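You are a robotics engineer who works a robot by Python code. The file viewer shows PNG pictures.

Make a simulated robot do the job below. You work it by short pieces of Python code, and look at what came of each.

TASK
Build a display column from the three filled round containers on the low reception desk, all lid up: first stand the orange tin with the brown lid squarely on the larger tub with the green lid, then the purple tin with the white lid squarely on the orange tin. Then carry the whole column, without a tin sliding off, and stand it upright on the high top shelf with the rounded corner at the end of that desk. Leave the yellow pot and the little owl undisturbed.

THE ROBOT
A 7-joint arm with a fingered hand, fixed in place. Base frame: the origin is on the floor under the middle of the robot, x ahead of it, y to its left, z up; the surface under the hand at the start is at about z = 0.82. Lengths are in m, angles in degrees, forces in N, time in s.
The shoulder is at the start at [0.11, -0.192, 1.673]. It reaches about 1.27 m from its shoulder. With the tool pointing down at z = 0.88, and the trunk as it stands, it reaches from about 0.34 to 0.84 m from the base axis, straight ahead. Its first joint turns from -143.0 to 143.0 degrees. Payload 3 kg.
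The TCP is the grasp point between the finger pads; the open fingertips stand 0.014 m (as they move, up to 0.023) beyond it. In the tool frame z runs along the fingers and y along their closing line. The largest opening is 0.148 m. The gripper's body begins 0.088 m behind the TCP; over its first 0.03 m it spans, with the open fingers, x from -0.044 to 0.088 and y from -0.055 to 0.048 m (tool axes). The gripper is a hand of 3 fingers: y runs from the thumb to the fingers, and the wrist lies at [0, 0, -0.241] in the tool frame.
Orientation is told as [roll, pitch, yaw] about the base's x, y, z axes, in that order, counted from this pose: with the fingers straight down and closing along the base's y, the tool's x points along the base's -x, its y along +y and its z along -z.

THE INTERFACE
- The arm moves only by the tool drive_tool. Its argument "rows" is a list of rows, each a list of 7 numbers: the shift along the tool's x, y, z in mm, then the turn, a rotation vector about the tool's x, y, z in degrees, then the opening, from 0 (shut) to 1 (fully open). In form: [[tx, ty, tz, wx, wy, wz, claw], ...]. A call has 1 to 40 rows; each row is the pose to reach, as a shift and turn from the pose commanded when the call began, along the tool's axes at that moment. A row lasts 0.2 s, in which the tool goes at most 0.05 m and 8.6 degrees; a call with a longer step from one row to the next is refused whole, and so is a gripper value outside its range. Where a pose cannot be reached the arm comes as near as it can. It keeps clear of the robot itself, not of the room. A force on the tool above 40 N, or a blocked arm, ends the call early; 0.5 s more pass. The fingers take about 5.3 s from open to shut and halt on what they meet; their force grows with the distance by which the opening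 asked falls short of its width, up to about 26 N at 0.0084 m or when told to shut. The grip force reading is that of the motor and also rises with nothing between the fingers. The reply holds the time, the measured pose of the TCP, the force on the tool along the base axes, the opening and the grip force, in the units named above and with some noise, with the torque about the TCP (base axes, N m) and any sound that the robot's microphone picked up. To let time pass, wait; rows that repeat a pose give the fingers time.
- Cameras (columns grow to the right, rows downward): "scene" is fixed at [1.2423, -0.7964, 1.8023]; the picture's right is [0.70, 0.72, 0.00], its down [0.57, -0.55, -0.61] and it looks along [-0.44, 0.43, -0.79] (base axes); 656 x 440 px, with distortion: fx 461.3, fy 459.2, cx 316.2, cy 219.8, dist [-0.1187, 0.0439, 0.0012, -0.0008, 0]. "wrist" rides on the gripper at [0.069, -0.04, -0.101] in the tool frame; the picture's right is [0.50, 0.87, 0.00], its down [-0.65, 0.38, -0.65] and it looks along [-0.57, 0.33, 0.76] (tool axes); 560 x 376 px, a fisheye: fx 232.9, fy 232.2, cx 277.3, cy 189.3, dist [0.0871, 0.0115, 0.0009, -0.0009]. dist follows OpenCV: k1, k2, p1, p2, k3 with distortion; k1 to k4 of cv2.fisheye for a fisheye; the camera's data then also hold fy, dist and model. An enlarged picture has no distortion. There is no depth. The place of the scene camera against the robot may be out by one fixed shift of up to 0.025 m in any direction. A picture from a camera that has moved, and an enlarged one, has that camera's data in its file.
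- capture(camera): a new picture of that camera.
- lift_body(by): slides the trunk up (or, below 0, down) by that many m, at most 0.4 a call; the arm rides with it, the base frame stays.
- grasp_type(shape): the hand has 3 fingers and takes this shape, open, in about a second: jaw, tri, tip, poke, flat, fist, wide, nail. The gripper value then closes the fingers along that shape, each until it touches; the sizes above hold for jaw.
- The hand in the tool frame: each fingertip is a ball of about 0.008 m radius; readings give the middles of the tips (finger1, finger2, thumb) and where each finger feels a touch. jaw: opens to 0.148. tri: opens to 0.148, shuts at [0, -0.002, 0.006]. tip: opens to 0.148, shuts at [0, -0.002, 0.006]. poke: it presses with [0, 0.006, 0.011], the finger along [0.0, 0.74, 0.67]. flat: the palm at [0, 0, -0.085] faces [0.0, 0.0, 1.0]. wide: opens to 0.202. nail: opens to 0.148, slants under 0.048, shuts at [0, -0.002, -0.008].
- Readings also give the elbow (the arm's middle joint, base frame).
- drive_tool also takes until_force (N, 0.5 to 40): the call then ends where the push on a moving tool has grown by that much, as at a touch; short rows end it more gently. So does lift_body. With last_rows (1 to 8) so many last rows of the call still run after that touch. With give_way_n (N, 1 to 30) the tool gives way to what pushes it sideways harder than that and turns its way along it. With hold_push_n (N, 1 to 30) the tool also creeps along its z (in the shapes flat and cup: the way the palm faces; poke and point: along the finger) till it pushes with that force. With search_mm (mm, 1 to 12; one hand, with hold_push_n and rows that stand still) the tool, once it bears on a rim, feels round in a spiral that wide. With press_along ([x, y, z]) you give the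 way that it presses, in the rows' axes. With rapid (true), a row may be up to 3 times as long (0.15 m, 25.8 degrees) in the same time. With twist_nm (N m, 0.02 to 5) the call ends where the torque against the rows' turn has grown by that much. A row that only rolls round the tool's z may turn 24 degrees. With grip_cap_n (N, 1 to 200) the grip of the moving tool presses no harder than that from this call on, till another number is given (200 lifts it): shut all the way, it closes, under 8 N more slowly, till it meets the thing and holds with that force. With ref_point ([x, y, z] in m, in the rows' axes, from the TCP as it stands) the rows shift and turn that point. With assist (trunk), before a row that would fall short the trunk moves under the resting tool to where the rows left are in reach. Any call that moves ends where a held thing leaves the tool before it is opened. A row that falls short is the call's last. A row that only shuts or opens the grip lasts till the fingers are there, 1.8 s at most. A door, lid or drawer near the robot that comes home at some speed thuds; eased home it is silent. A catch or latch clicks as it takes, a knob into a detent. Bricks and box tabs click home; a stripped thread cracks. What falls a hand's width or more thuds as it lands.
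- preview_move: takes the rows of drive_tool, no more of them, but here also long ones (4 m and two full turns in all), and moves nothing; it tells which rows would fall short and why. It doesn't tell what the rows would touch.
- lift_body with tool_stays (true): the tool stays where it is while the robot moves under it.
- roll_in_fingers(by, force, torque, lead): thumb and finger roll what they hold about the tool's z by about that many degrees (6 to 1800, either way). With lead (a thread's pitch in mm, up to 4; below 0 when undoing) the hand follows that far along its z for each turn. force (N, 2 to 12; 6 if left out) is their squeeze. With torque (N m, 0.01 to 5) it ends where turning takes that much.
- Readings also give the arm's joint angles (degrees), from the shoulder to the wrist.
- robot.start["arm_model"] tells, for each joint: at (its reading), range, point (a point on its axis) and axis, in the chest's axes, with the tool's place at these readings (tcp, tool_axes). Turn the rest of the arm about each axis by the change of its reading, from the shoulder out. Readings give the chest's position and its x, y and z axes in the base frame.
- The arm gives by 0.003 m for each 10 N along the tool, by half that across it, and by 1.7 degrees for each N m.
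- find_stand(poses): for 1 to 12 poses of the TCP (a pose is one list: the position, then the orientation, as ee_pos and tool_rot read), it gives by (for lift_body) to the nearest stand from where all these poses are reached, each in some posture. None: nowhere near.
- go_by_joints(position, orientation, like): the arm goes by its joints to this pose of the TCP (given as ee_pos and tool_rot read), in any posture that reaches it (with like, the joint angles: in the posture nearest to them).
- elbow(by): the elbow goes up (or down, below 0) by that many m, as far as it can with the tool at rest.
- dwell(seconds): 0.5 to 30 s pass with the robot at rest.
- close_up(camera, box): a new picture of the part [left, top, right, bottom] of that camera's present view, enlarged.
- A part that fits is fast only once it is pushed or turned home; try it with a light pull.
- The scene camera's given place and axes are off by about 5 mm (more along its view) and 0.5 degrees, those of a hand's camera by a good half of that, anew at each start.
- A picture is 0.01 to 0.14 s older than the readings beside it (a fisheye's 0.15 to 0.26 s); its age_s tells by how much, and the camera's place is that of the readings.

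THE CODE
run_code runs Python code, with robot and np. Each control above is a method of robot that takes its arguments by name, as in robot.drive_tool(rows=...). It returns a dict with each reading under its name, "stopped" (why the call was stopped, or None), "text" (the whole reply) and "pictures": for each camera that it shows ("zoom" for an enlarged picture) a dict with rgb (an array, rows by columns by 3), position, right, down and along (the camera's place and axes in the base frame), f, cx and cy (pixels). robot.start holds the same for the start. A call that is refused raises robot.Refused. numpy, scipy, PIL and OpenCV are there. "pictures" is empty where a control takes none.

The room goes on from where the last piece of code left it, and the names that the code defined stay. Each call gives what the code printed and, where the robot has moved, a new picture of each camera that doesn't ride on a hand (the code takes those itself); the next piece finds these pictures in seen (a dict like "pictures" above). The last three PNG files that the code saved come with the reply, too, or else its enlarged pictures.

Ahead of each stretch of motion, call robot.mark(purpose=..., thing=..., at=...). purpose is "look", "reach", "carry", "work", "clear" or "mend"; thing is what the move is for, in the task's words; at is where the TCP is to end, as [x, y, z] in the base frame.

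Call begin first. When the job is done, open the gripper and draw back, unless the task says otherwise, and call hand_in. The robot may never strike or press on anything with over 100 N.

Request:
begin()

```text
The code runs in /workdir/runs/start0.
time_s: 0.0
ee_pos: [0.9049, -0.0421, 1.3092]
tool_rot: [0.1, 0.1, -0.1]
contact_force: [0.2, -0.1, 0.6]
torque: [0.01, 0.01, 0.01]
finger_gap: 0.1475
grip_force: 0.1
shape: jaw
fingertips: [[0.0709, 0.0407, 0.0061], [-0.0709, 0.0407, 0.0056], [0.0003, -0.0818, 0.0058]]
joint angles: [20.6, 34.8, -20.8, 1.3, 9.9, -35.3, -67.2]
elbow: [0.6586, -0.1453, 1.6052]
trunk travel left (down, up): [-0.791, 0.099]
chest position: [0.0043, -0.0029, 1.5891]
chest axes: [[1.0, -0.0002, -0.0024], [0.0002, 1.0, 0.0011], [0.0024, -0.0011, 1.0]]
at 0 s; pictures: scene
```

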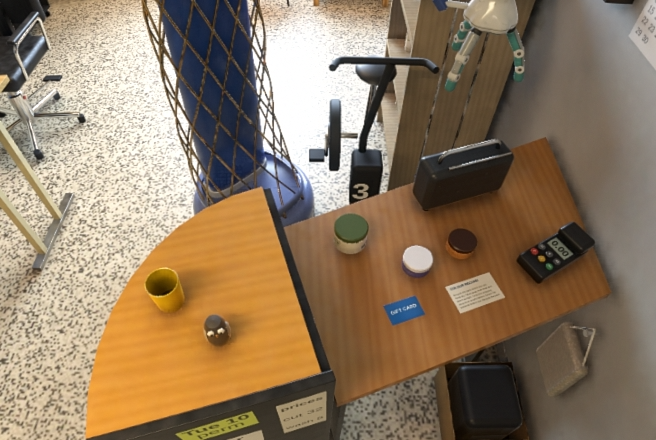

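```python
from PIL import Image
import cv2
print(robot.start.keys())
print(robot.start['arm_model'])
print({k:(v if k!='rgb' else v.shape) for k,v in robot.start['pictures']['scene'].items()})
w=robot.capture(camera='wrist')
print(w['text'])
print({k:(v if k!='rgb' else v.shape) for k,v in w['pictures']['wrist'].items()})
Image.fromarray(w['pictures']['wrist']['rgb']).resize((1120,752),Image.LANCZOS).save('w0.png')
z=robot.close_up(camera='scene',box=[320,190,500,310])
print({k:(v if k!='rgb' else v.shape) for k,v in z['pictures']['zoom'].items()})
Image.fromarray(z['pictures']['zoom']['rgb']).save('z0.png')
Image.fromarray(robot.start['pictures']['scene']['rgb']).resize((1312,880),Image.LANCZOS).save('s0.png')
```

```text
dict_keys(['stopped', 'text', 'time_s', 'ee_pos', 'tool_rot', 'contact_force', 'torque', 'finger_gap', 'grip_force', 'shape', 'fingertips', 'joint angles', 'elbow', 'trunk travel left (down, up)', 'chest position', 'chest axes', 'pictures', 'arm_model'])
{'at': [20.57, 34.85, -20.76, 1.29, 9.94, -35.28, -67.19], 'range': [[-141.0, 141.0], [-24.0, 37.0], [-36.0, 36.0], [-17.0, 37.0], [-164.0, 164.0], [-39.0, 39.0], [-172.0, 172.0]], 'point': [[0.106, -0.1901, 0.0856], [0.2188, -0.2325, -0.092], [0.3681, -0.2584, -0.053], [0.6552, -0.141, 0.0178], [0.7256, -0.1114, 0.0397], [0.8975, -0.0394, -0.0326], [0.8978, -0.0395, -0.0926]], 'axis': [[0.0024, -0.0011, -1.0], [-1.054, -2.8088, 0.0007], [0.4748, -0.1786, -1.9346], [1.349, -3.705, 0.6732], [0.8859, 0.3727, 0.2761], [1.1614, -2.7661, 0.0075], [0.0039, -0.0011, -1.0]], 'slides': [False, False, False, False, False, False, False], 'tcp': [0.8985, -0.0397, -0.2733], 'tool_axes': [[-1.0, 0.0007, -0.0039], [0.0007, 1.0, -0.0011], [0.0039, -0.0011, -1.0]]}
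{'position': array([ 1.2423, -0.7964,  1.8023]), 'right': array([0.6976, 0.7165, 0.    ]), 'down': array([ 0.5651, -0.5501, -0.6149]), 'along': array([-0.4406,  0.4289, -0.7886]), 'f': 461.3, 'cx': 316.2, 'cy': 219.8, 'fy': 459.2, 'dist': array([-0.1187,  0.0439,  0.0012, -0.0008,  0.    ]), 'model': 'radial', 'age_s': 0.085, 'rgb': (440, 656, 3)}
taken
{'position': array([ 0.8355, -0.0833,  1.4137]), 'right': array([-0.4987,  0.8668,  0.0016]), 'down': array([0.6556, 0.3759, 0.6548]), 'along': array([ 0.5669,  0.3276, -0.7558]), 'f': 232.9, 'cx': 277.3, 'cy': 189.3, 'fy': 232.2, 'dist': array([ 0.0871,  0.0115,  0.0009, -0.0009]), 'model': 'fisheye', 'age_s': 0.243, 'rgb': (376, 560, 3)}
{'position': array([ 1.2423, -0.7964,  1.8023]), 'right': array([0.6976, 0.7165, 0.    ]), 'down': array([ 0.5651, -0.5501, -0.6149]), 'along': array([-0.4406,  0.4289, -0.7886]), 'f': 1641.4, 'cx': -13.7, 'cy': 111.6, 'age_s': 0.085, 'rgb': (444, 656, 3)}
at 0 s; pictures: w0.png, z0.png, s0.png
```

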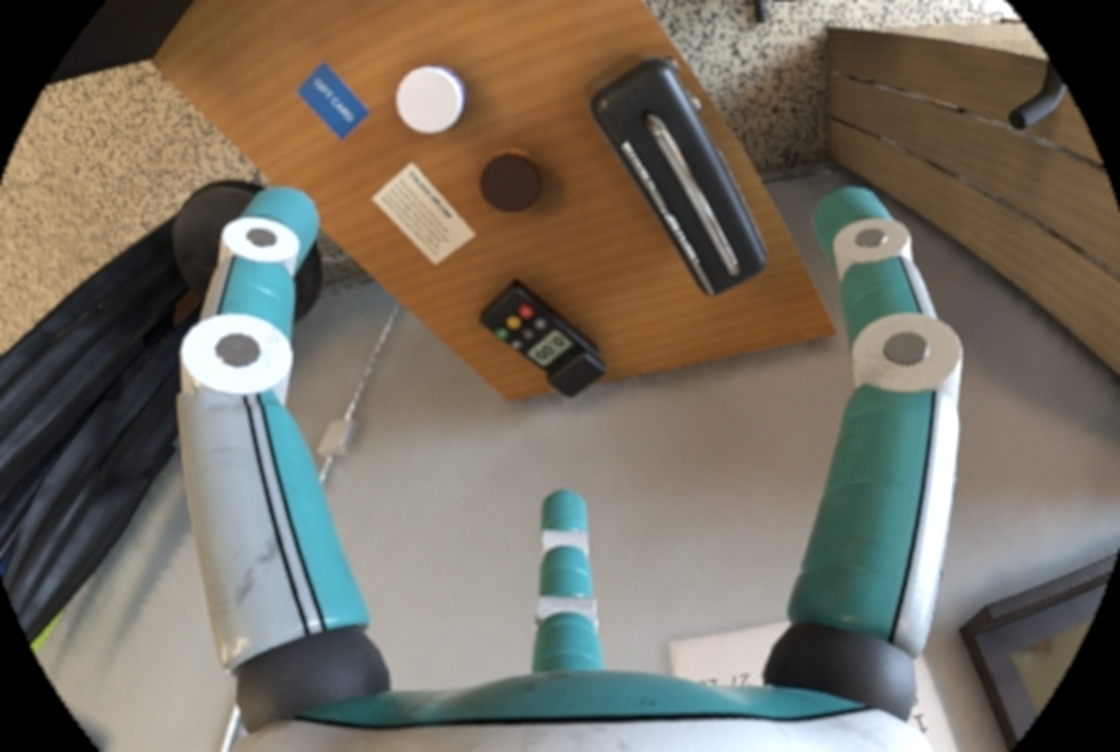

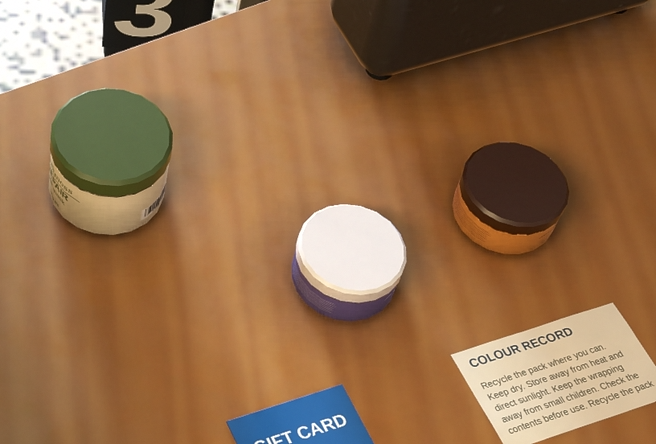

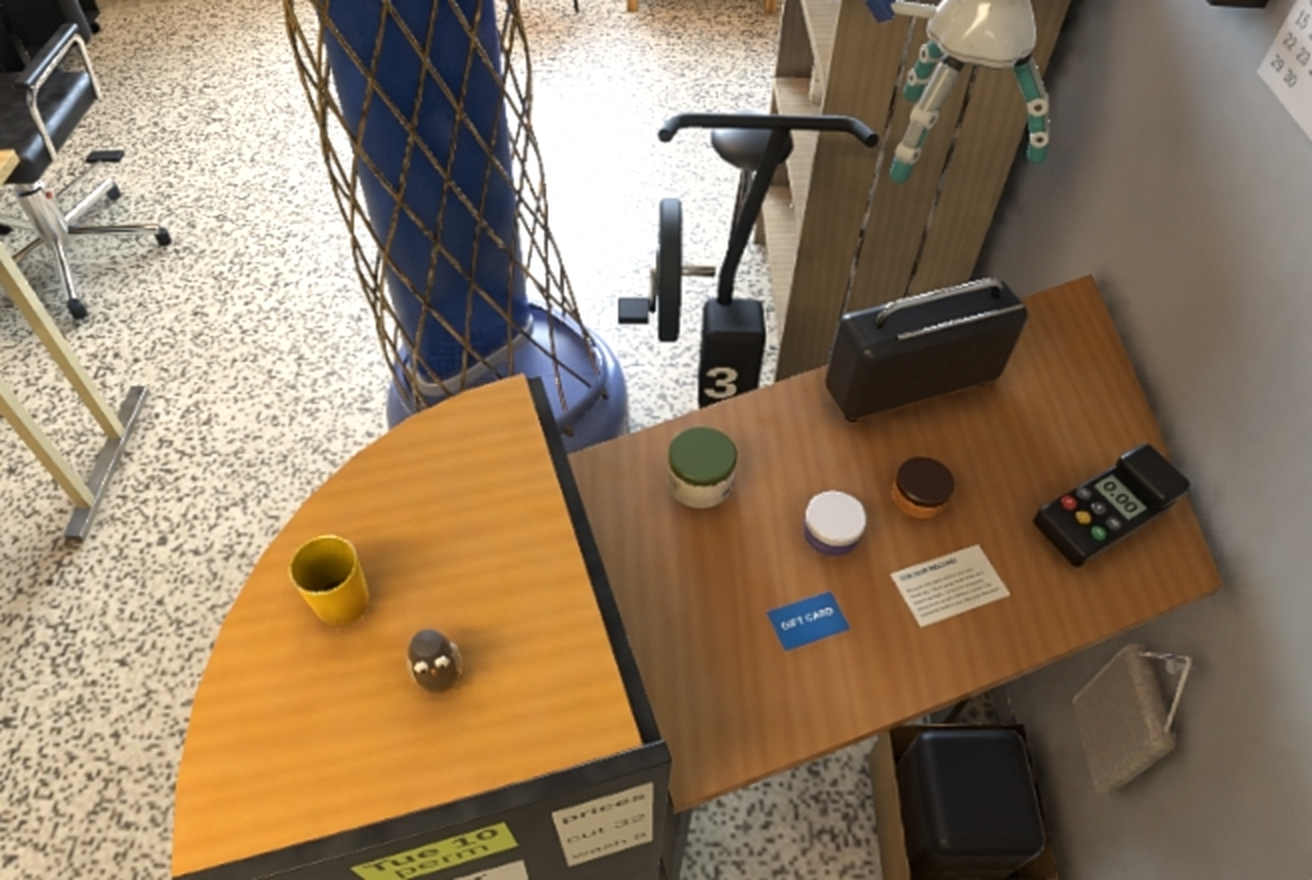

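```python
from scipy.spatial.transform import Rotation as Rot
from scipy.optimize import least_squares
np.set_printoptions(precision=4,suppress=True,linewidth=160)
def camR(c): return np.array([c['right'],c['down'],c['along']],float)
def Kof(c): return np.array([[c['f'],0,c['cx']],[0,c.get('fy',c['f']),c['cy']],[0,0,1.]])
def ray(c,uv):
    uv=np.array(uv,float).reshape(-1,1,2)
    m=c.get('model')
    if m=='fisheye': n=cv2.fisheye.undistortPoints(uv,Kof(c),np.array(c['dist'],float))
    elif m=='radial': n=cv2.undistortPoints(uv,Kof(c),np.array(c['dist'],float))
    else: n=cv2.undistortPoints(uv,Kof(c),None)
    n=n.reshape(-1,2); d=np.c_[n,np.ones(len(n))]@camR(c)
    return d/np.linalg.norm(d,axis=1,keepdims=True)
def proj(c,P):
    P=np.array(P,float).reshape(-1,3); q=(P-c['position'])@camR(c).T
    m=c.get('model')
    if m=='fisheye': return cv2.fisheye.projectPoints(q.reshape(-1,1,3),np.zeros(3),np.zeros(3),Kof(c),np.array(c['dist'],float))[0].reshape(-1,2)
    return cv2.projectPoints(q,np.zeros(3),np.zeros(3),Kof(c),np.array(c['dist'],float) if m=='radial' else None)[0].reshape(-1,2)
def onz(c,uv,z):
    d=ray(c,uv); t=(z-c['position'][2])/d[:,2]
    return c['position']+d*t[:,None]
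def tri(obs):
    A=np.zeros((3,3));b=np.zeros(3)
    for c,uv in obs:
        d=ray(c,uv)[0];M=np.eye(3)-np.outer(d,d);A+=M;b+=M@c['position']
    p=np.linalg.solve(A,b)
    return p,[round(float(np.linalg.norm(np.cross(p-c['position'],ray(c,uv)[0]))),4) for c,uv in obs]
S0=robot.start['pictures']['scene'];W0=w['pictures']['wrist'];Z0=z['pictures']['zoom']
h=lambda u,v:[(u+.5)/2-.5,(v+.5)/2-.5]
for n,a,b in [('white',(835,516),(429,99)),('brown',(925,482),(510,183)),('cornerA',(1222,584),(509,399)),('cornerB',(1090,275),(835,333)),('gift1',(767,613),(324,62)),('gift2',(830,592),(369,110)),('gift3',(849,626),(343,139)),('gift4',(783,650),(298,93)),('card1',(891,576),(412,163)),('card2',(978,545),(474,234)),('card3',(1010,594),(436,264)),('card4',(919,628),(373,199))]:
    print(n,*tri([(S0,h(*a)),(W0,h(*b))]))
def zoom(cam,box,name=None):
    c=robot.close_up(camera=cam,box=[int(x) for x in box])['pictures']['zoom']
    if name: Image.fromarray(c['rgb']).save(name)
    return c
Zg=zoom('scene',[306,203,396,263],'zg.png')
Zt=zoom('scene',[392,220,488,285],'zt.png')
Zw=zoom('wrist',[175,20,305,110],'zw.png')
```

```text
white [ 0.9673 -0.1744  0.8378] [0.0005, 0.0005]
brown [ 1.0165 -0.0433  0.8322] [0.0012, 0.0012]
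cornerA [1.3792 0.133  0.7968] [0.0026, 0.0026]
cornerB [0.9592 0.5637 0.7866] [0.004, 0.004]
gift1 [ 0.9874 -0.3212  0.8022] [0.001, 0.001]
gift2 [ 1.0219 -0.2449  0.8021] [0.0005, 0.0005]
gift3 [ 1.0693 -0.2651  0.8049] [0.0016, 0.0016]
gift4 [ 1.0351 -0.3435  0.803 ] [0.0037, 0.0037]
card1 [ 1.0625 -0.169   0.7982] [0.0012, 0.0012]
card2 [ 1.1162 -0.0522  0.8009] [0.0014, 0.0014]
card3 [ 1.1857 -0.083   0.8004] [0.0025, 0.0025]
card4 [ 1.132  -0.2021  0.7993] [0.0036, 0.0036]
at 0 s; pictures: zg.png, zt.png, zw.png
```

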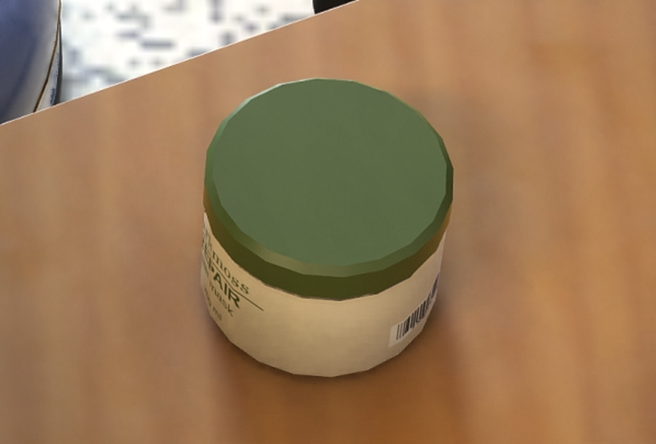

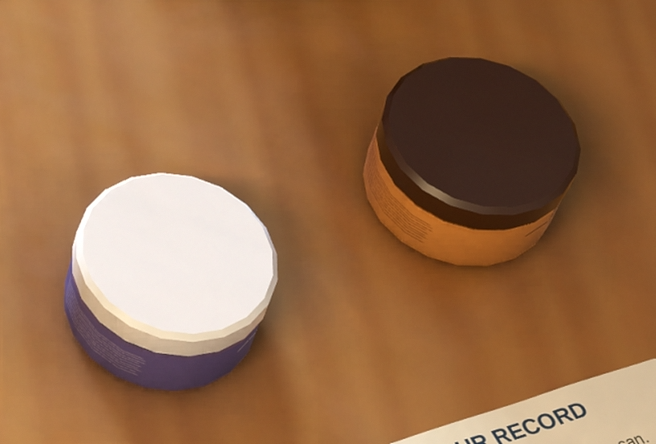

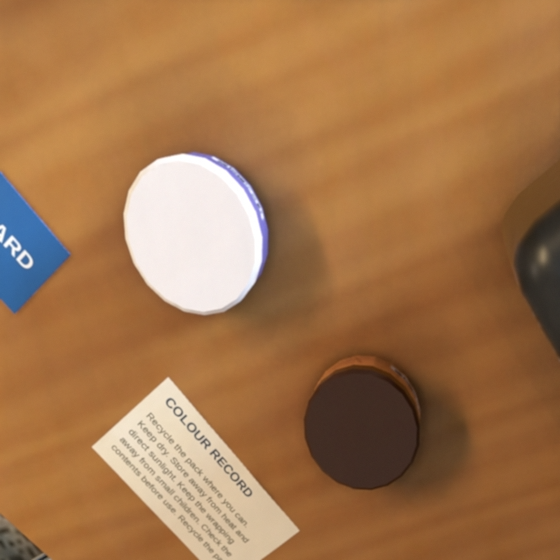

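```python
R0=np.diag([-1.,1,-1])
def Rof(rpy): return Rot.from_euler('xyz',rpy,degrees=True).as_matrix()@R0
def rpyof(R): return Rot.from_matrix(R@R0.T).as_euler('xyz',degrees=True)
st=robot.start
Rs=Rof(st['tool_rot']);ps=np.array(st['ee_pos'])
tips=ps+np.array(st['fingertips'])@Rs.T
print(tips)
Zh=zoom('scene',[410,0,560,100])
im=Zh['rgb'].copy()
for u in proj(Zh,tips): cv2.circle(im,tuple(int(round(x)) for x in u),3,(255,0,0),-1);print(u)
Image.fromarray(im).resize((1312,888),Image.LANCZOS).save('zh.png')
im=np.array(Image.fromarray(W0['rgb']).resize((1120,752),Image.LANCZOS))
for u in proj(W0,tips): cv2.circle(im,tuple(int(round(x*2+.5)) for x in u),3,(255,0,0),-1)
Image.fromarray(im).save('w0.png')
Zs=zoom('scene',[60,170,400,440],'zs.png')
```

```text
[[ 0.8341 -0.0013  1.3033]
 [ 0.9759 -0.0015  1.3035]
 [ 0.9044 -0.1239  1.3033]]
[197.0794 205.5038]
[450.8765 324.1574]
[169.116  368.7435]
at 0 s; pictures: zh.png, w0.png, zs.png
```

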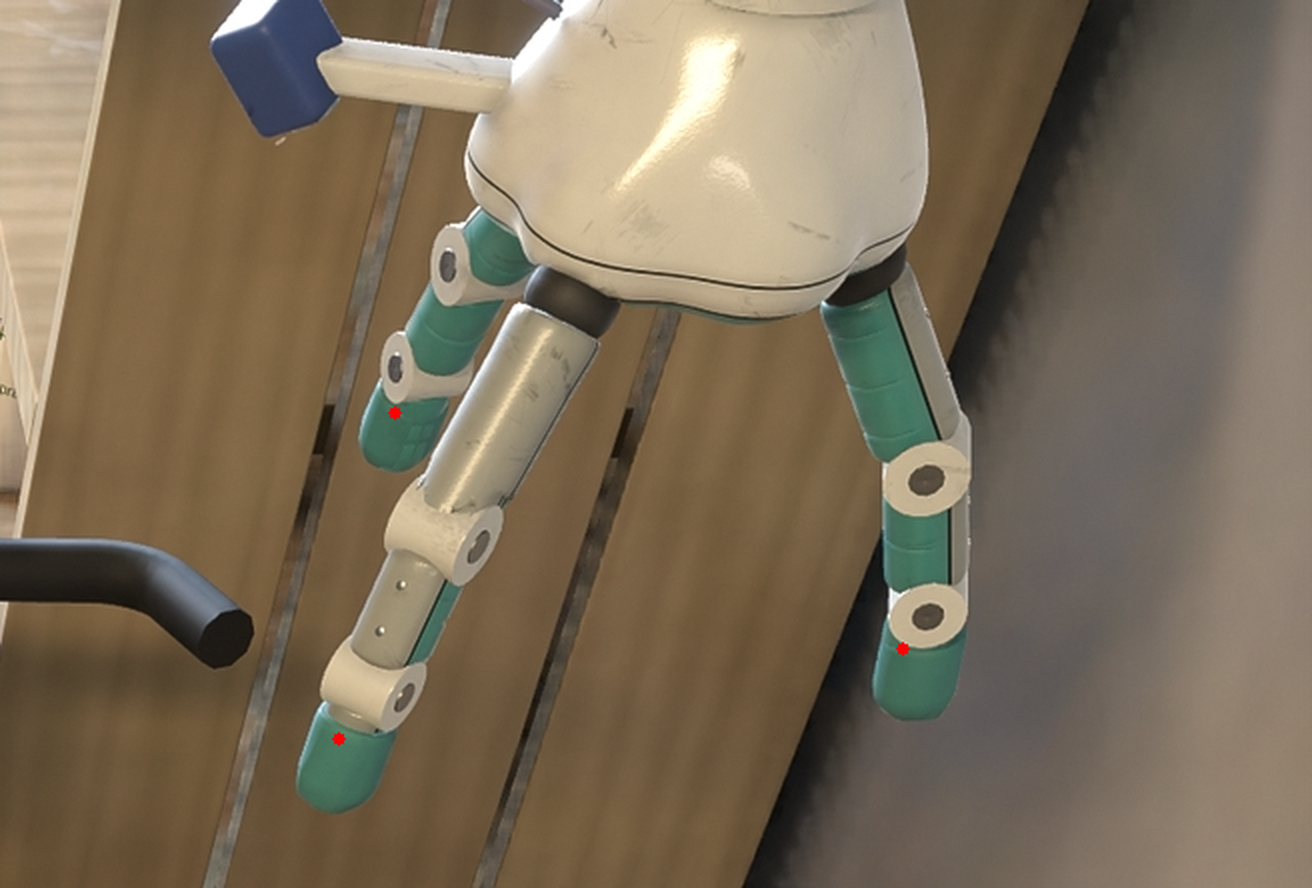

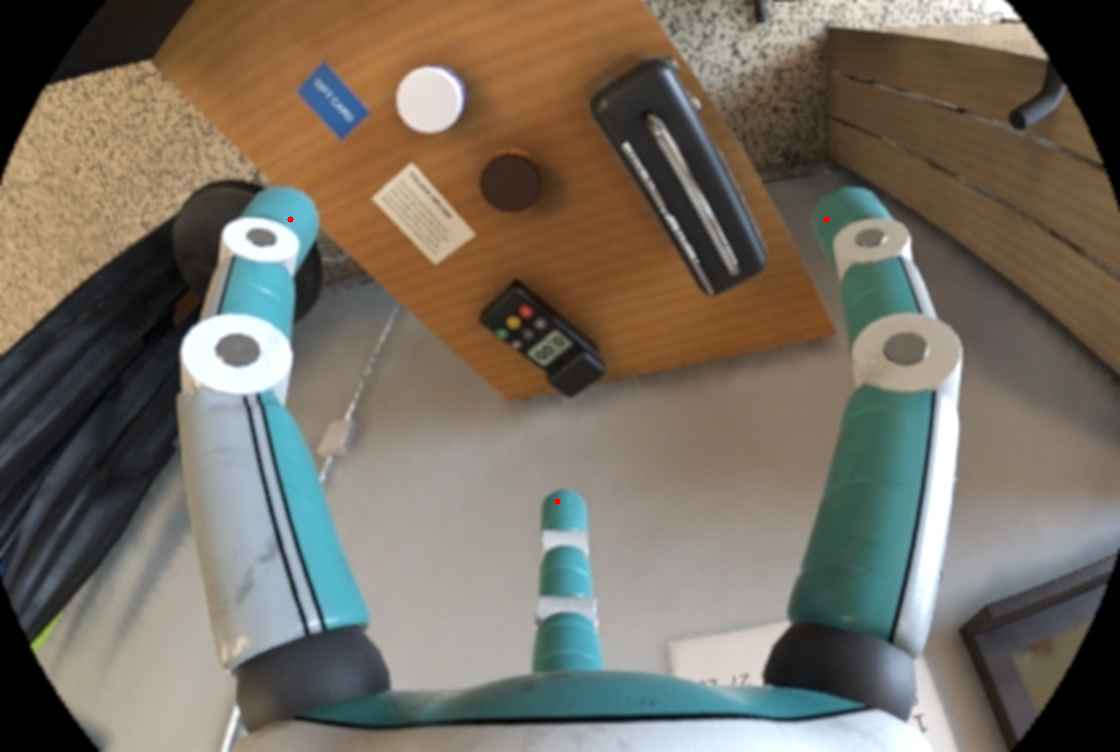

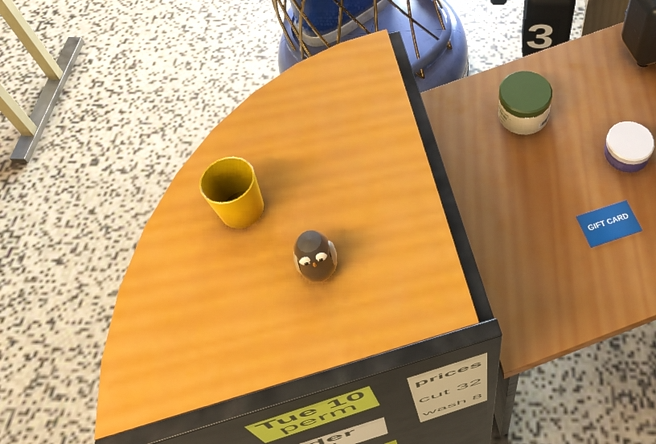

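```python
def circ(c,r,z,n=180):
    a=np.linspace(0,2*np.pi,n,endpoint=False);return np.c_[c[0]+r*np.cos(a),c[1]+r*np.sin(a),np.full(n,z)]
def fitc(P):
    A=np.c_[2*P[:,:2],np.ones(len(P))];s=np.linalg.lstsq(A,(P[:,:2]**2).sum(1),rcond=None)[0]
    return s[:2],np.sqrt(s[2]+s[:2]@s[:2])
def fitcyl(c,top,bot,z0):
    def f(x):
        return np.r_[np.linalg.norm(onz(c,top,z0+x[2])[:,:2]-x[:2],axis=1)-x[3],np.linalg.norm(onz(c,bot,z0)[:,:2]-x[:2],axis=1)-x[4]]
    c0,r0=fitc(onz(c,top,z0+.04))
    s=least_squares(f,[*c0,.04,r0,r0]);return s.x,np.abs(s.fun).max()
for z0 in (0.80,0.82):
    print('tub',fitcyl(Zg,[(213,160),(222,127),(262,90),(320,79),(380,90),(425,122),(446,175),(436,214),(385,256),(320,264),(259,242),(219,193)],[(210,316),(235,350),(290,373),(330,377),(365,371),(400,352)],z0))
    print('purple',fitcyl(Zt,[(83,240),(92,208),(135,178),(165,174),(222,189),(262,228),(273,262),(262,302),(215,331),(160,328),(110,299),(88,268)],[(70,330),(92,363),(130,385),(165,391),(200,386),(235,365)],z0))
    print('orange',fitcyl(Zt,[(387,115),(400,80),(450,58),(505,66),(555,100),(574,150),(560,186),(510,208),(450,198),(405,165)],[(368,200),(390,236),(430,260),(468,267),(505,261),(535,244)],z0))
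for zz in (1.0,1.05,1.1,1.15):
    print(zz,onz(S0,[h(540,377),h(665,742),h(525,375),h(641,745),h(172,878),h(342,605),h(437,675)],zz)[:,:2].round(3).tolist())
print('desk',onz(S0,[h(570,453),h(672,810),h(1222,584),h(1090,275),h(850,420),h(1000,380)],0.8))
```

```text
tub (array([ 0.7958, -0.237 ,  0.0665,  0.041 ,  0.0433]), np.float64(0.001023997659862566))
purple (array([ 0.9695, -0.1749,  0.0428,  0.0353,  0.0352]), np.float64(0.0006774427628895782))
orange (array([ 1.0161, -0.0454,  0.0401,  0.0357,  0.0362]), np.float64(0.0007448960724095455))
tub (array([ 0.8047, -0.2481,  0.0652,  0.0402,  0.0424]), np.float64(0.0010035647329258504))
purple (array([ 0.975 , -0.1873,  0.042 ,  0.0346,  0.0345]), np.float64(0.0006639260715232687))
orange (array([ 1.0206, -0.0604,  0.0393,  0.035 ,  0.0355]), np.float64(0.0007300317789492791))
1.0 [[0.651, -0.372], [1.058, -0.577], [0.636, -0.383], [1.045, -0.594], [0.859, -0.959], [0.743, -0.708], [0.866, -0.684]]
1.05 [[0.688, -0.399], [1.07, -0.591], [0.674, -0.409], [1.057, -0.607], [0.883, -0.949], [0.774, -0.713], [0.89, -0.691]]
1.1 [[0.725, -0.425], [1.081, -0.605], [0.712, -0.434], [1.07, -0.62], [0.907, -0.939], [0.805, -0.719], [0.913, -0.698]]
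1.15 [[0.762, -0.452], [1.093, -0.618], [0.75, -0.46], [1.082, -0.632], [0.931, -0.929], [0.836, -0.724], [0.937, -0.705]]
desk [[ 0.6385 -0.3283  0.8   ]
 [ 1.0701 -0.5706  0.8   ]
 [ 1.3773  0.1269  0.8   ]
 [ 0.9622  0.5395  0.8   ]
 [ 0.8702 -0.0063  0.8   ]
 [ 0.9805  0.2183  0.8   ]]
at 0 s; pictures: none, as the robot has not moved
```

```python
def totool(p,pos=ps,R=Rs): return (np.array(p)-pos)@R
for n,a,b in [('thumb mid',(478,546),None),('thumb dist',(404,696),None),('f2 mid',(926,480),None),('f2 dist',(928,616),None),('f1 mid',(447,263),(906,348)),('f1 dist',(394,368),(871,237))]:
    if b: 
        p,e=tri([(Zh,h(a[0]-5,a[1]-28)),(W0,h(b[0]-7,b[1]))]);q=totool(p);print(n,q,e,'r',q[:2]@[.866,.5],'t',q[:2]@[.5,-.866])
Zh2=zoom('scene',[435,10,545,95],'zh2.png')
Zw2=zoom('wrist',[200,220,360,376],'zw2.png')
for nm,P in dict(orange=[1.016,-0.045,0.835],purple=[0.969,-0.175,0.835],tub=[0.796,-0.237,0.87],shelf=[0.76,-0.53,1.12]).items():
    for yaw in (0,-120):
        print(nm,yaw,robot.find_stand(poses=[P+[0,0,yaw]])['text'])
```

```text
f1 mid [ 0.0638  0.0285 -0.0484] [0.0015, 0.0015] r 0.06946554518589251 t 0.007194161143712031
f1 dist [ 0.0741  0.0361 -0.014 ] [0.001, 0.001] r 0.08226245098091342 t 0.005785557955759747
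orange 0 by: None
orange -120 by: None
purple 0 by: None
purple -120 by: None
tub 0 by: -0.2
tub -120 by: -0.2
shelf 0 by: 0.0
shelf -120 by: 0.0
at 0 s; pictures: scene, zh2.png, zw2.png
```

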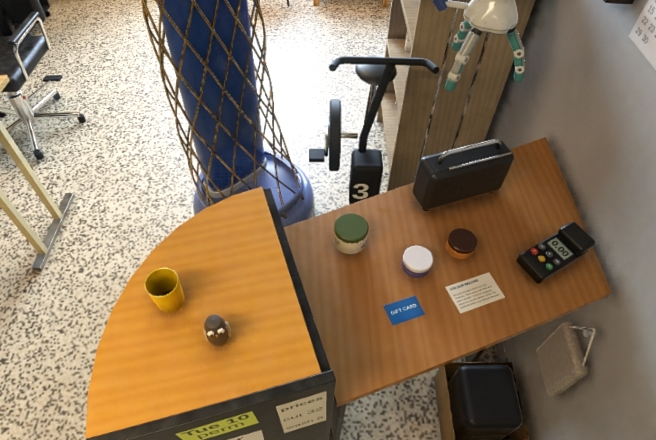

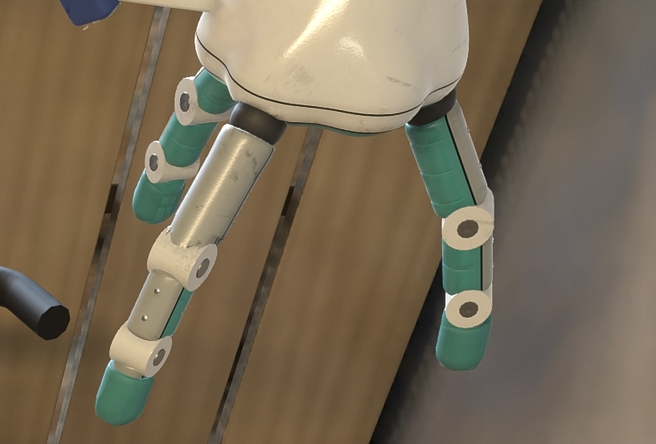

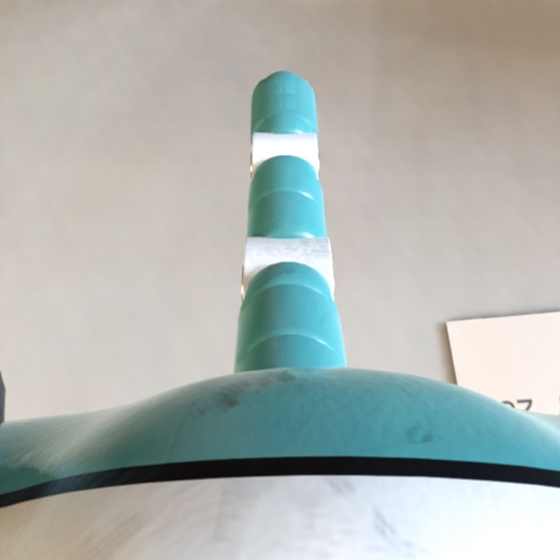

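```python
def pose(az,tilt,spin):
    # fingers lean outward toward azimuth az by tilt; spin = yaw of the hand before leaning
    a=np.radians(az);ax=np.array([np.sin(a),-np.cos(a),0])
    return Rot.from_rotvec(ax*np.radians(tilt)).as_matrix()@Rof([0,0,spin])
def azof(P): return np.degrees(np.arctan2(P[1]+.192,P[0]-.11))
def fs(ps_): return robot.find_stand(poses=[[float(x) for x in list(p)+list(rpyof(R))] for p,R in ps_])['text']
for nm,P in dict(orange=[1.016,-0.045,0.835],purple=[0.969,-0.175,0.835],tub=[0.796,-0.237,0.86],tubtop=[0.796,-0.237,0.95],shelf=[0.76,-0.53,1.12]).items():
    print(nm,[(t,fs([(P,pose(azof(P),t,-120))])[4:]) for t in (0,3,6,10,14,18,22,30,45,60,75,90)])
```

```text
orange [(0, 'None'), (3, 'None'), (6, 'None'), (10, 'None'), (14, '-0.4'), (18, '-0.5'), (22, '-0.5'), (30, '-0.5'), (45, '-0.4'), (60, '-0.3'), (75, '-0.4'), (90, '-0.4')]
purple [(0, 'None'), (3, '-0.5'), (6, '-0.5'), (10, '-0.5'), (14, '-0.4'), (18, '-0.4'), (22, '-0.4'), (30, '-0.3'), (45, '-0.3'), (60, '-0.3'), (75, '-0.3'), (90, '-0.3')]
tub [(0, '-0.2'), (3, '-0.1'), (6, '-0.1'), (10, '-0.1'), (14, '-0.1'), (18, '-0.1'), (22, '-0.1'), (30, '-0.1'), (45, '0.0'), (60, '-0.1'), (75, '-0.1'), (90, '-0.2')]
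tubtop [(0, '-0.1'), (3, '-0.1'), (6, '0.0'), (10, '0.0'), (14, '0.0'), (18, '0.0'), (22, '0.0'), (30, '0.0'), (45, '0.0'), (60, '0.0'), (75, '0.0'), (90, '-0.1')]
shelf [(0, '0.0'), (3, '0.0'), (6, '0.0'), (10, '0.0'), (14, '0.0'), (18, '0.0'), (22, '0.0'), (30, '0.0'), (45, '0.0'), (60, '0.0'), (75, '0.0'), (90, '0.0')]
at 0 s; pictures: scene
```

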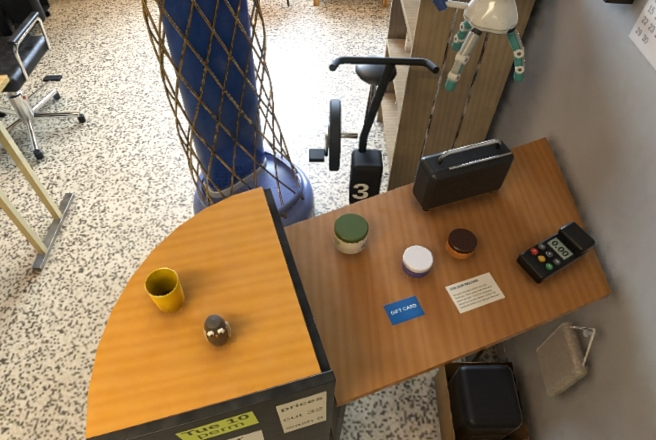

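```python
for n,a,b in [('r1',(860,352),(594,102)),('r2',(842,316),(668,60)),('r3',(1003,282),(764,262)),('r4',(1026,308),(712,293)),('handle1',(885,305),(655,125)),('handle2',(995,281),(733,268))]:
    print(n,*tri([(S0,h(*a)),(W0,h(*b))]))
Zr=zoom('scene',[400,125,530,215],'zr.png')
ZwL=zoom('wrist',[70,80,190,220],'zwl.png')
ZwR=zoom('wrist',[380,80,500,220],'zwr.png')
print({k:(v if k!='rgb' else v.shape) for k,v in ZwL.items()})
```

```text
r1 [ 0.8685 -0.0224  0.9501] [0.0035, 0.0035]
r2 [0.8035 0.0185 0.9414] [0.0016, 0.0016]
r3 [0.9157 0.2528 0.9297] [0.0026, 0.0026]
r4 [0.9749 0.2093 0.9506] [0.0008, 0.0008]
handle1 [0.8565 0.0291 0.9913] [0.0005, 0.0005]
handle2 [0.9286 0.1873 0.9831] [0.0016, 0.0016]
{'position': array([ 0.8355, -0.0833,  1.4137]), 'right': array([-0.4987,  0.8668,  0.0016]), 'down': array([0.6556, 0.3759, 0.6548]), 'along': array([ 0.5669,  0.3276, -0.7558]), 'f': 706.0, 'cx': 835.1, 'cy': 442.5, 'age_s': 0.243, 'rgb': (560, 560, 3)}
at 0 s; pictures: zr.png, zwl.png, zwr.png
```

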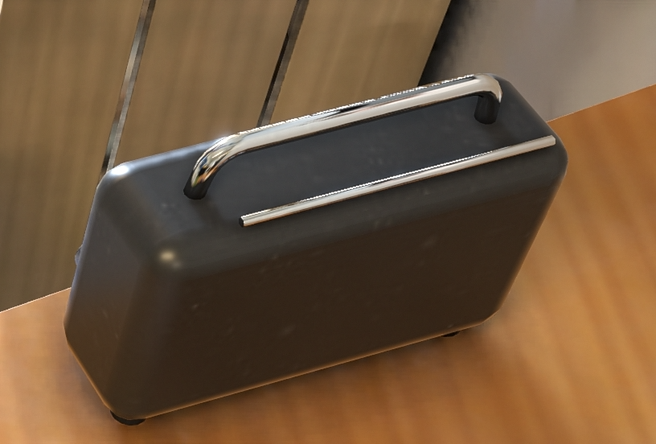

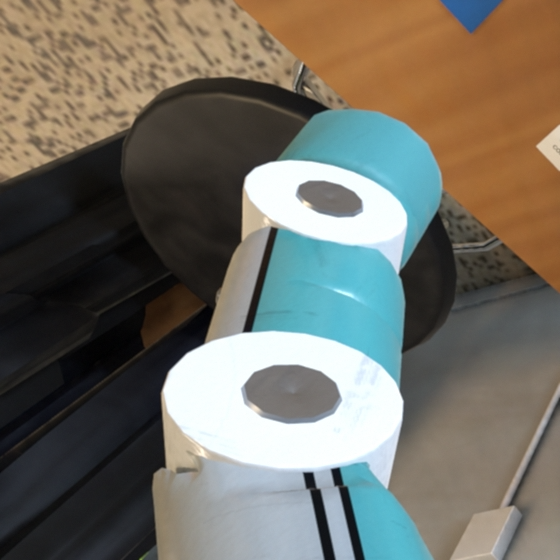

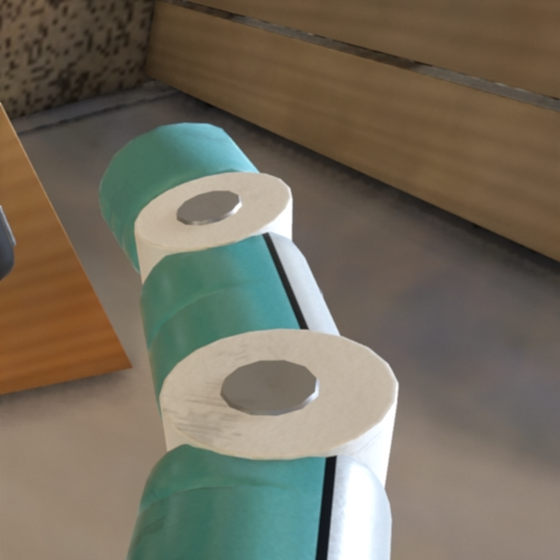

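```python
last=robot.start
def cur(): return np.array(last['ee_pos'],float),Rof(last['tool_rot'])
def row(p,R,g,base=None):
    p0,Rb=base or cur()
    return [float(x) for x in np.r_[(np.array(p)-p0)@Rb*1000,Rot.from_matrix(Rb.T@R).as_rotvec(degrees=True),g]]
for dz in (0.4,0.45,0.5):
  for t in (12,14,16):
    P=np.array([1.016,-0.045,0.835+dz]);az=azof(P);R=pose(az,t,az-150)
    rows=[row((ps+P)/2+[0,0,0.05],pose(az,t/2,-70),.8),row(P+[-.02,0,.1],R,.7),row(P,R,.7),row(P+[.005,0,0],R,.7),row(P+[.01,0,0],R,.7),row(P+[.015,0,0],R,.7),row(P+[.02,0,0],R,.7)]
    r=robot.preview_move(rows=rows);print(dz,t,r['text'])
print(r.keys())
```

```text
0.4 12 would fall short: row 3, 4, 5, 6, 7 (row 3: the arm can't take that pose from this posture; short by 0.023 m and 0.0 degrees; no clear posture reaches the last pose from here; it does with the tool turned by [9.0, -12.0, 2.0] degrees about the base axes; with assist the robot looks for a place from which the rows are in reach)
fingertips at the last pose, as now bent (base frame): [[1.115, -0.031, 1.249], [1.008, -0.121, 1.223], [0.985, 0.02, 1.223]]
0.4 14 would fall short: row 5, 6, 7 (row 5: the arm can't take that pose from this posture; short by 0.006 m and 0.0 degrees; no clear posture reaches the last pose from here; it does with the tool turned by [9.0, -12.0, 2.0] degrees about the base axes; with assist the robot looks for a place from which the rows are in reach)
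fingertips at the last pose, as now bent (base frame): [[1.114, -0.031, 1.252], [1.008, -0.121, 1.222], [0.985, 0.02, 1.222]]
0.4 16 would fall short: row 7 (row 7: the arm can't take that pose from this posture; short by 0.007 m and 0.0 degrees; no clear posture reaches the last pose from here; it does with the tool turned by [14.0, -2.0, 4.0] degrees about the base axes; with assist the robot looks for a place from which the rows are in reach)
fingertips at the last pose, as now bent (base frame): [[1.114, -0.031, 1.255], [1.009, -0.12, 1.221], [0.986, 0.02, 1.22]]
0.45 12 would fall short: row 3, 4, 5, 6, 7 (row 3: the arm can't take that pose from this posture; short by 0.034 m and 0.0 degrees; no clear posture reaches the last pose from here; it does with the tool turned by [9.0, -12.0, 2.0] degrees about the base axes; with assist the robot looks for a place from which the rows are in reach)
fingertips at the last pose, as now bent (base frame): [[1.115, -0.031, 1.299], [1.007, -0.121, 1.273], [0.985, 0.02, 1.273]]
0.45 14 would fall short: row 5, 6, 7 (row 5: the arm can't take that pose from this posture; short by 0.008 m and 0.0 degrees; no clear posture reaches the last pose from here; it does with the tool turned by [9.0, -12.0, 2.0] degrees about the base axes; with assist the robot looks for a place from which the rows are in reach)
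fingertips at the last pose, as now bent (base frame): [[1.114, -0.031, 1.302], [1.008, -0.12, 1.272], [0.985, 0.02, 1.272]]
0.45 16 would fall short: row 7 (row 7: the arm can't take that pose from this posture; short by 0.007 m and 0.0 degrees; no clear posture reaches the last pose from here; it does with the tool turned by [14.0, -2.0, 4.0] degrees about the base axes; with assist the robot looks for a place from which the rows are in reach)
fingertips at the last pose, as now bent (base frame): [[1.114, -0.031, 1.305], [1.009, -0.12, 1.271], [0.986, 0.02, 1.27]]
0.5 12 would fall short: row 2, 3, 4, 5, 6, 7 (row 2: joint 2 at its end (1 is at the shoulder); short by 0.022 m and 20.0 degrees; no clear posture reaches the last pose from here; it does with the tool turned by [9.0, -12.0, 2.0] degrees about the base axes; with assist the robot looks for a place from which the rows are in reach)
fingertips at the last pose, as now bent (base frame): [[1.115, -0.031, 1.349], [1.007, -0.12, 1.323], [0.985, 0.02, 1.323]]
0.5 14 would fall short: row 4, 5, 6, 7 (row 4: the arm can't take that pose from this posture; short by 0.005 m and 0.0 degrees; no clear posture reaches the last pose from here; it does with the tool turned by [9.0, -12.0, 2.0] degrees about the base axes; with assist the robot looks for a place from which the rows are in reach)
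fingertips at the last pose, as now bent (base frame): [[1.114, -0.031, 1.352], [1.008, -0.12, 1.322], [0.985, 0.02, 1.322]]
0.5 16 would fall short: row 6, 7 (row 6: the arm can't take that pose from this posture; short by 0.005 m and 0.0 degrees; no clear posture reaches the last pose from here; it does with the tool turned by [14.0, -2.0, 4.0] degrees about the base axes; with assist the robot looks for a place from which the rows are in reach)
fingertips at the last pose, as now bent (base frame): [[1.114, -0.031, 1.355], [1.009, -0.12, 1.321], [0.986, 0.02, 1.32]]
dict_keys(['stopped', 'text', 'would fall short', 'fingertips at the last pose, as now bent (base frame)', 'pictures'])
at 0 s; pictures: scene
```

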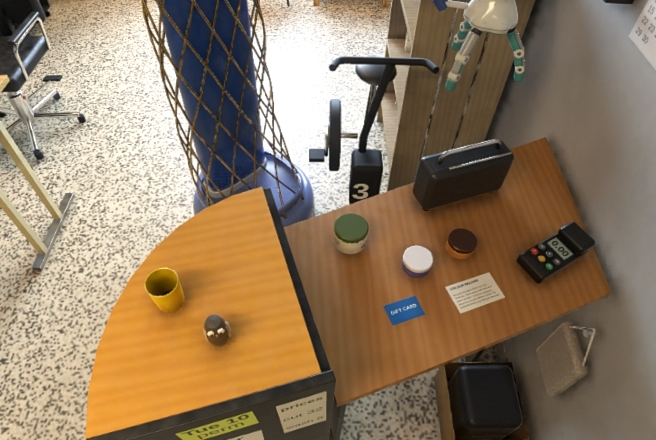

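```python
from scipy.spatial.transform import Slerp
from scipy.ndimage import gaussian_filter1d
gcmd=1.0
def path(wps,v=0.04,wv=7.5,ramp=2.0,blend=0.0,base=None,g0=None):
    p0,Rb=base or cur();g0=gcmd if g0 is None else g0
    P=[p0]+[np.array(x[0],float) for x in wps];Rr=[Rb]+[x[1] for x in wps];G=[g0]+[x[2] for x in wps]
    V=[x[3] if len(x)>3 else v for x in wps]
    d=[max(np.linalg.norm(P[i+1]-P[i])/V[i],np.degrees(Rot.from_matrix(Rr[i].T@Rr[i+1]).magnitude())/wv,abs(G[i+1]-G[i])/0.037,1e-3) for i in range(len(wps))]
    s=np.r_[0,np.cumsum(d)];L=s[-1];n=int(np.ceil(L+ramp));rp=min(ramp,n/2)
    t=np.linspace(0,n,n*20+1);vel=np.clip(np.minimum(t,n-t)/max(rp,1e-6),0,1);u=np.r_[0,np.cumsum((vel[1:]+vel[:-1])/2)];u=np.clip(u/u[-1]*L,0,L)
    PP=np.c_[[np.interp(u,s,np.array(P)[:,k]) for k in range(3)]].T
    if blend>0:
        PP=gaussian_filter1d(PP,blend*20,axis=0,mode='nearest');PP[-1]=P[-1]
    sl=Slerp(s,Rot.from_matrix(Rr))
    return [row(PP[i],sl(u[i]).as_matrix(),float(np.interp(u[i],s,G)),(p0,Rb)) for i in range(20,len(t),20)]
log=[]
def drive(rows,**k):
    global last,gcmd
    last=robot.drive_tool(rows=rows,**k);gcmd=rows[-1][6];log.append(last);print(last['text']);return last
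WV=[(W0,ps,Rs)]
def wrist(name='w.png'):
    c=robot.capture(camera='wrist')['pictures']['wrist'];WV.append((c,*cur()))
    if name: Image.fromarray(c['rgb']).resize((1120,752),Image.LANCZOS).save(name)
    return c
Po=np.array([1.016,-0.045,0.835]);azo=azof(Po);Ro=pose(azo,16,azo-150)
rows=path([(Po+[-.018,-.003,.51],Ro,0.72)],wv=8.2)
pv=robot.preview_move(rows=rows);print(len(rows),pv['text'])
if 'row' not in str(pv['would fall short']):
    robot.mark(purpose='reach',thing='orange tin with the brown lid',at=Po.tolist())
    drive(rows);W1=wrist()
```

```text
20 every row is in reach
fingertips at the last pose, as now bent (base frame): [[1.076, -0.034, 1.365], [0.97, -0.123, 1.331], [0.948, 0.017, 1.33]]
Traceback (most recent call last):
  File "code9", line 29, in <module>
    if 'row' not in str(pv['would fall short']):
                        ~~^^^^^^^^^^^^^^^^^^^^
KeyError: 'would fall short'
at 0 s; pictures: scene
```

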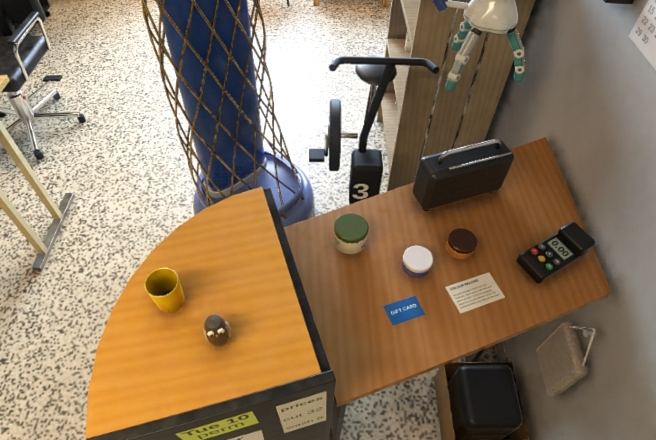

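```python
def ok(rows):
    pv=robot.preview_move(rows=rows)
    if 'would fall short' in pv: print(pv['text']);return False
    return True
robot.mark(purpose='reach',thing='orange tin with the brown lid',at=Po.tolist())
drive(rows);W1=wrist()
```

```text
time_s: 5.2
ee_pos: [0.9972, -0.0463, 1.3479]
tool_rot: [8.3, 13.9, -139.7]
contact_force: [0.2, 0.3, 0.3]
torque: [0.03, 0.0, 0.0]
finger_gap: 0.1038
grip_force: 0.0
shape: jaw
fingertips: [[0.0534, 0.0311, 0.0055], [-0.053, 0.0306, 0.0063], [0.0002, -0.0624, 0.0059]]
joint angles: [13.3, 31.9, -15.4, 5.7, 0.3, -33.9, 68.8]
elbow: [0.6707, -0.1409, 1.5736]
joints allow a turn about the tool's z of: [120.0, -240.0]
trunk travel left (down, up): [-0.791, 0.099]
chest position: [0.0041, -0.0019, 1.5861]
chest axes: [[1.0, 0.0001, -0.0025], [-0.0001, 1.0, 0.0011], [0.0025, -0.0011, 1.0]]
at 5 s; pictures: scene, w.png
```

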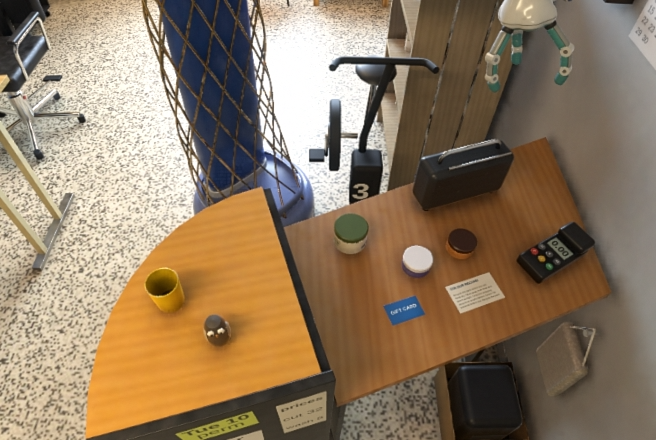

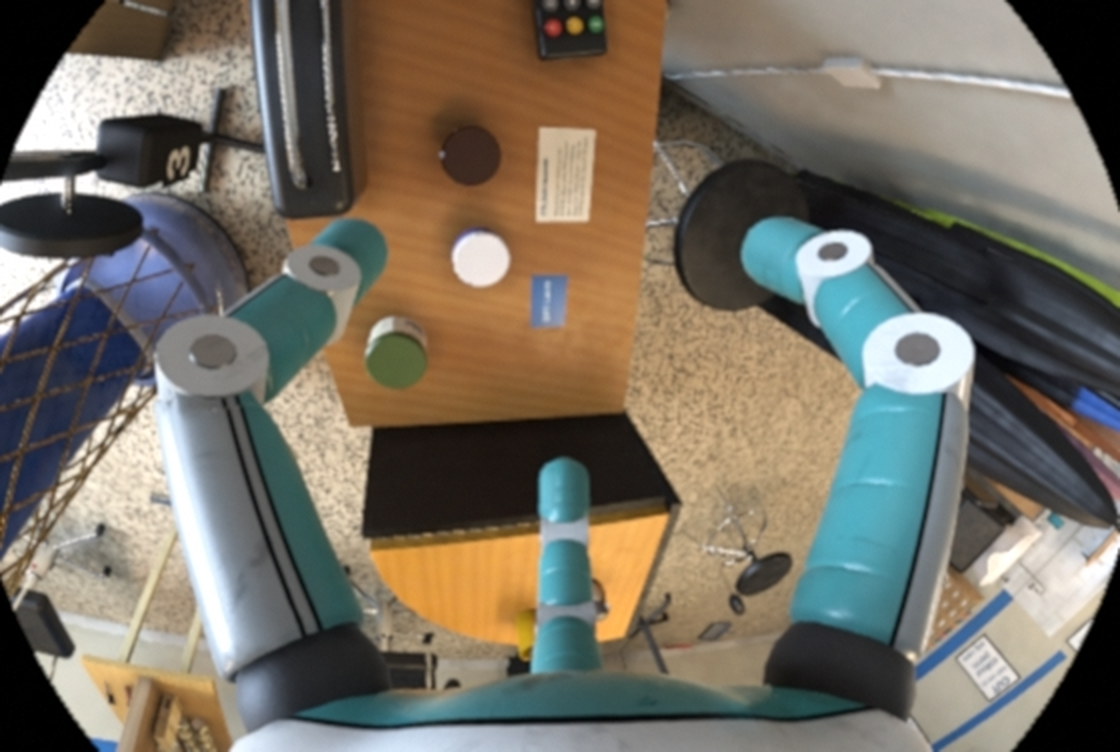

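```python
p1,R1=cur()
Z1a=zoom('wrist',[205,55,320,170],'z1a.png')
Z1b=zoom('wrist',[165,145,235,215])
Z1c=zoom('wrist',[165,195,265,295])
Z1d=zoom('wrist',[270,190,360,280])
Z1L=zoom('wrist',[70,95,200,215]);Z1R=zoom('wrist',[365,95,495,215])
Image.fromarray(np.hstack([Z1b['rgb'],Z1c['rgb'],Z1d['rgb']])).save('z1b.png')
Zh1=zoom('scene',[470,0,600,97])
tips1=p1+np.array(last['fingertips'])@R1.T
im=Zh1['rgb'].copy()
for u in proj(Zh1,tips1): cv2.circle(im,tuple(int(round(x)) for x in u),2,(255,0,0),-1)
Image.fromarray(im).resize((1312,888),Image.LANCZOS).save('zh.png')
```

```text
at 5 s; pictures: z1a.png, z1b.png, zh.png
```

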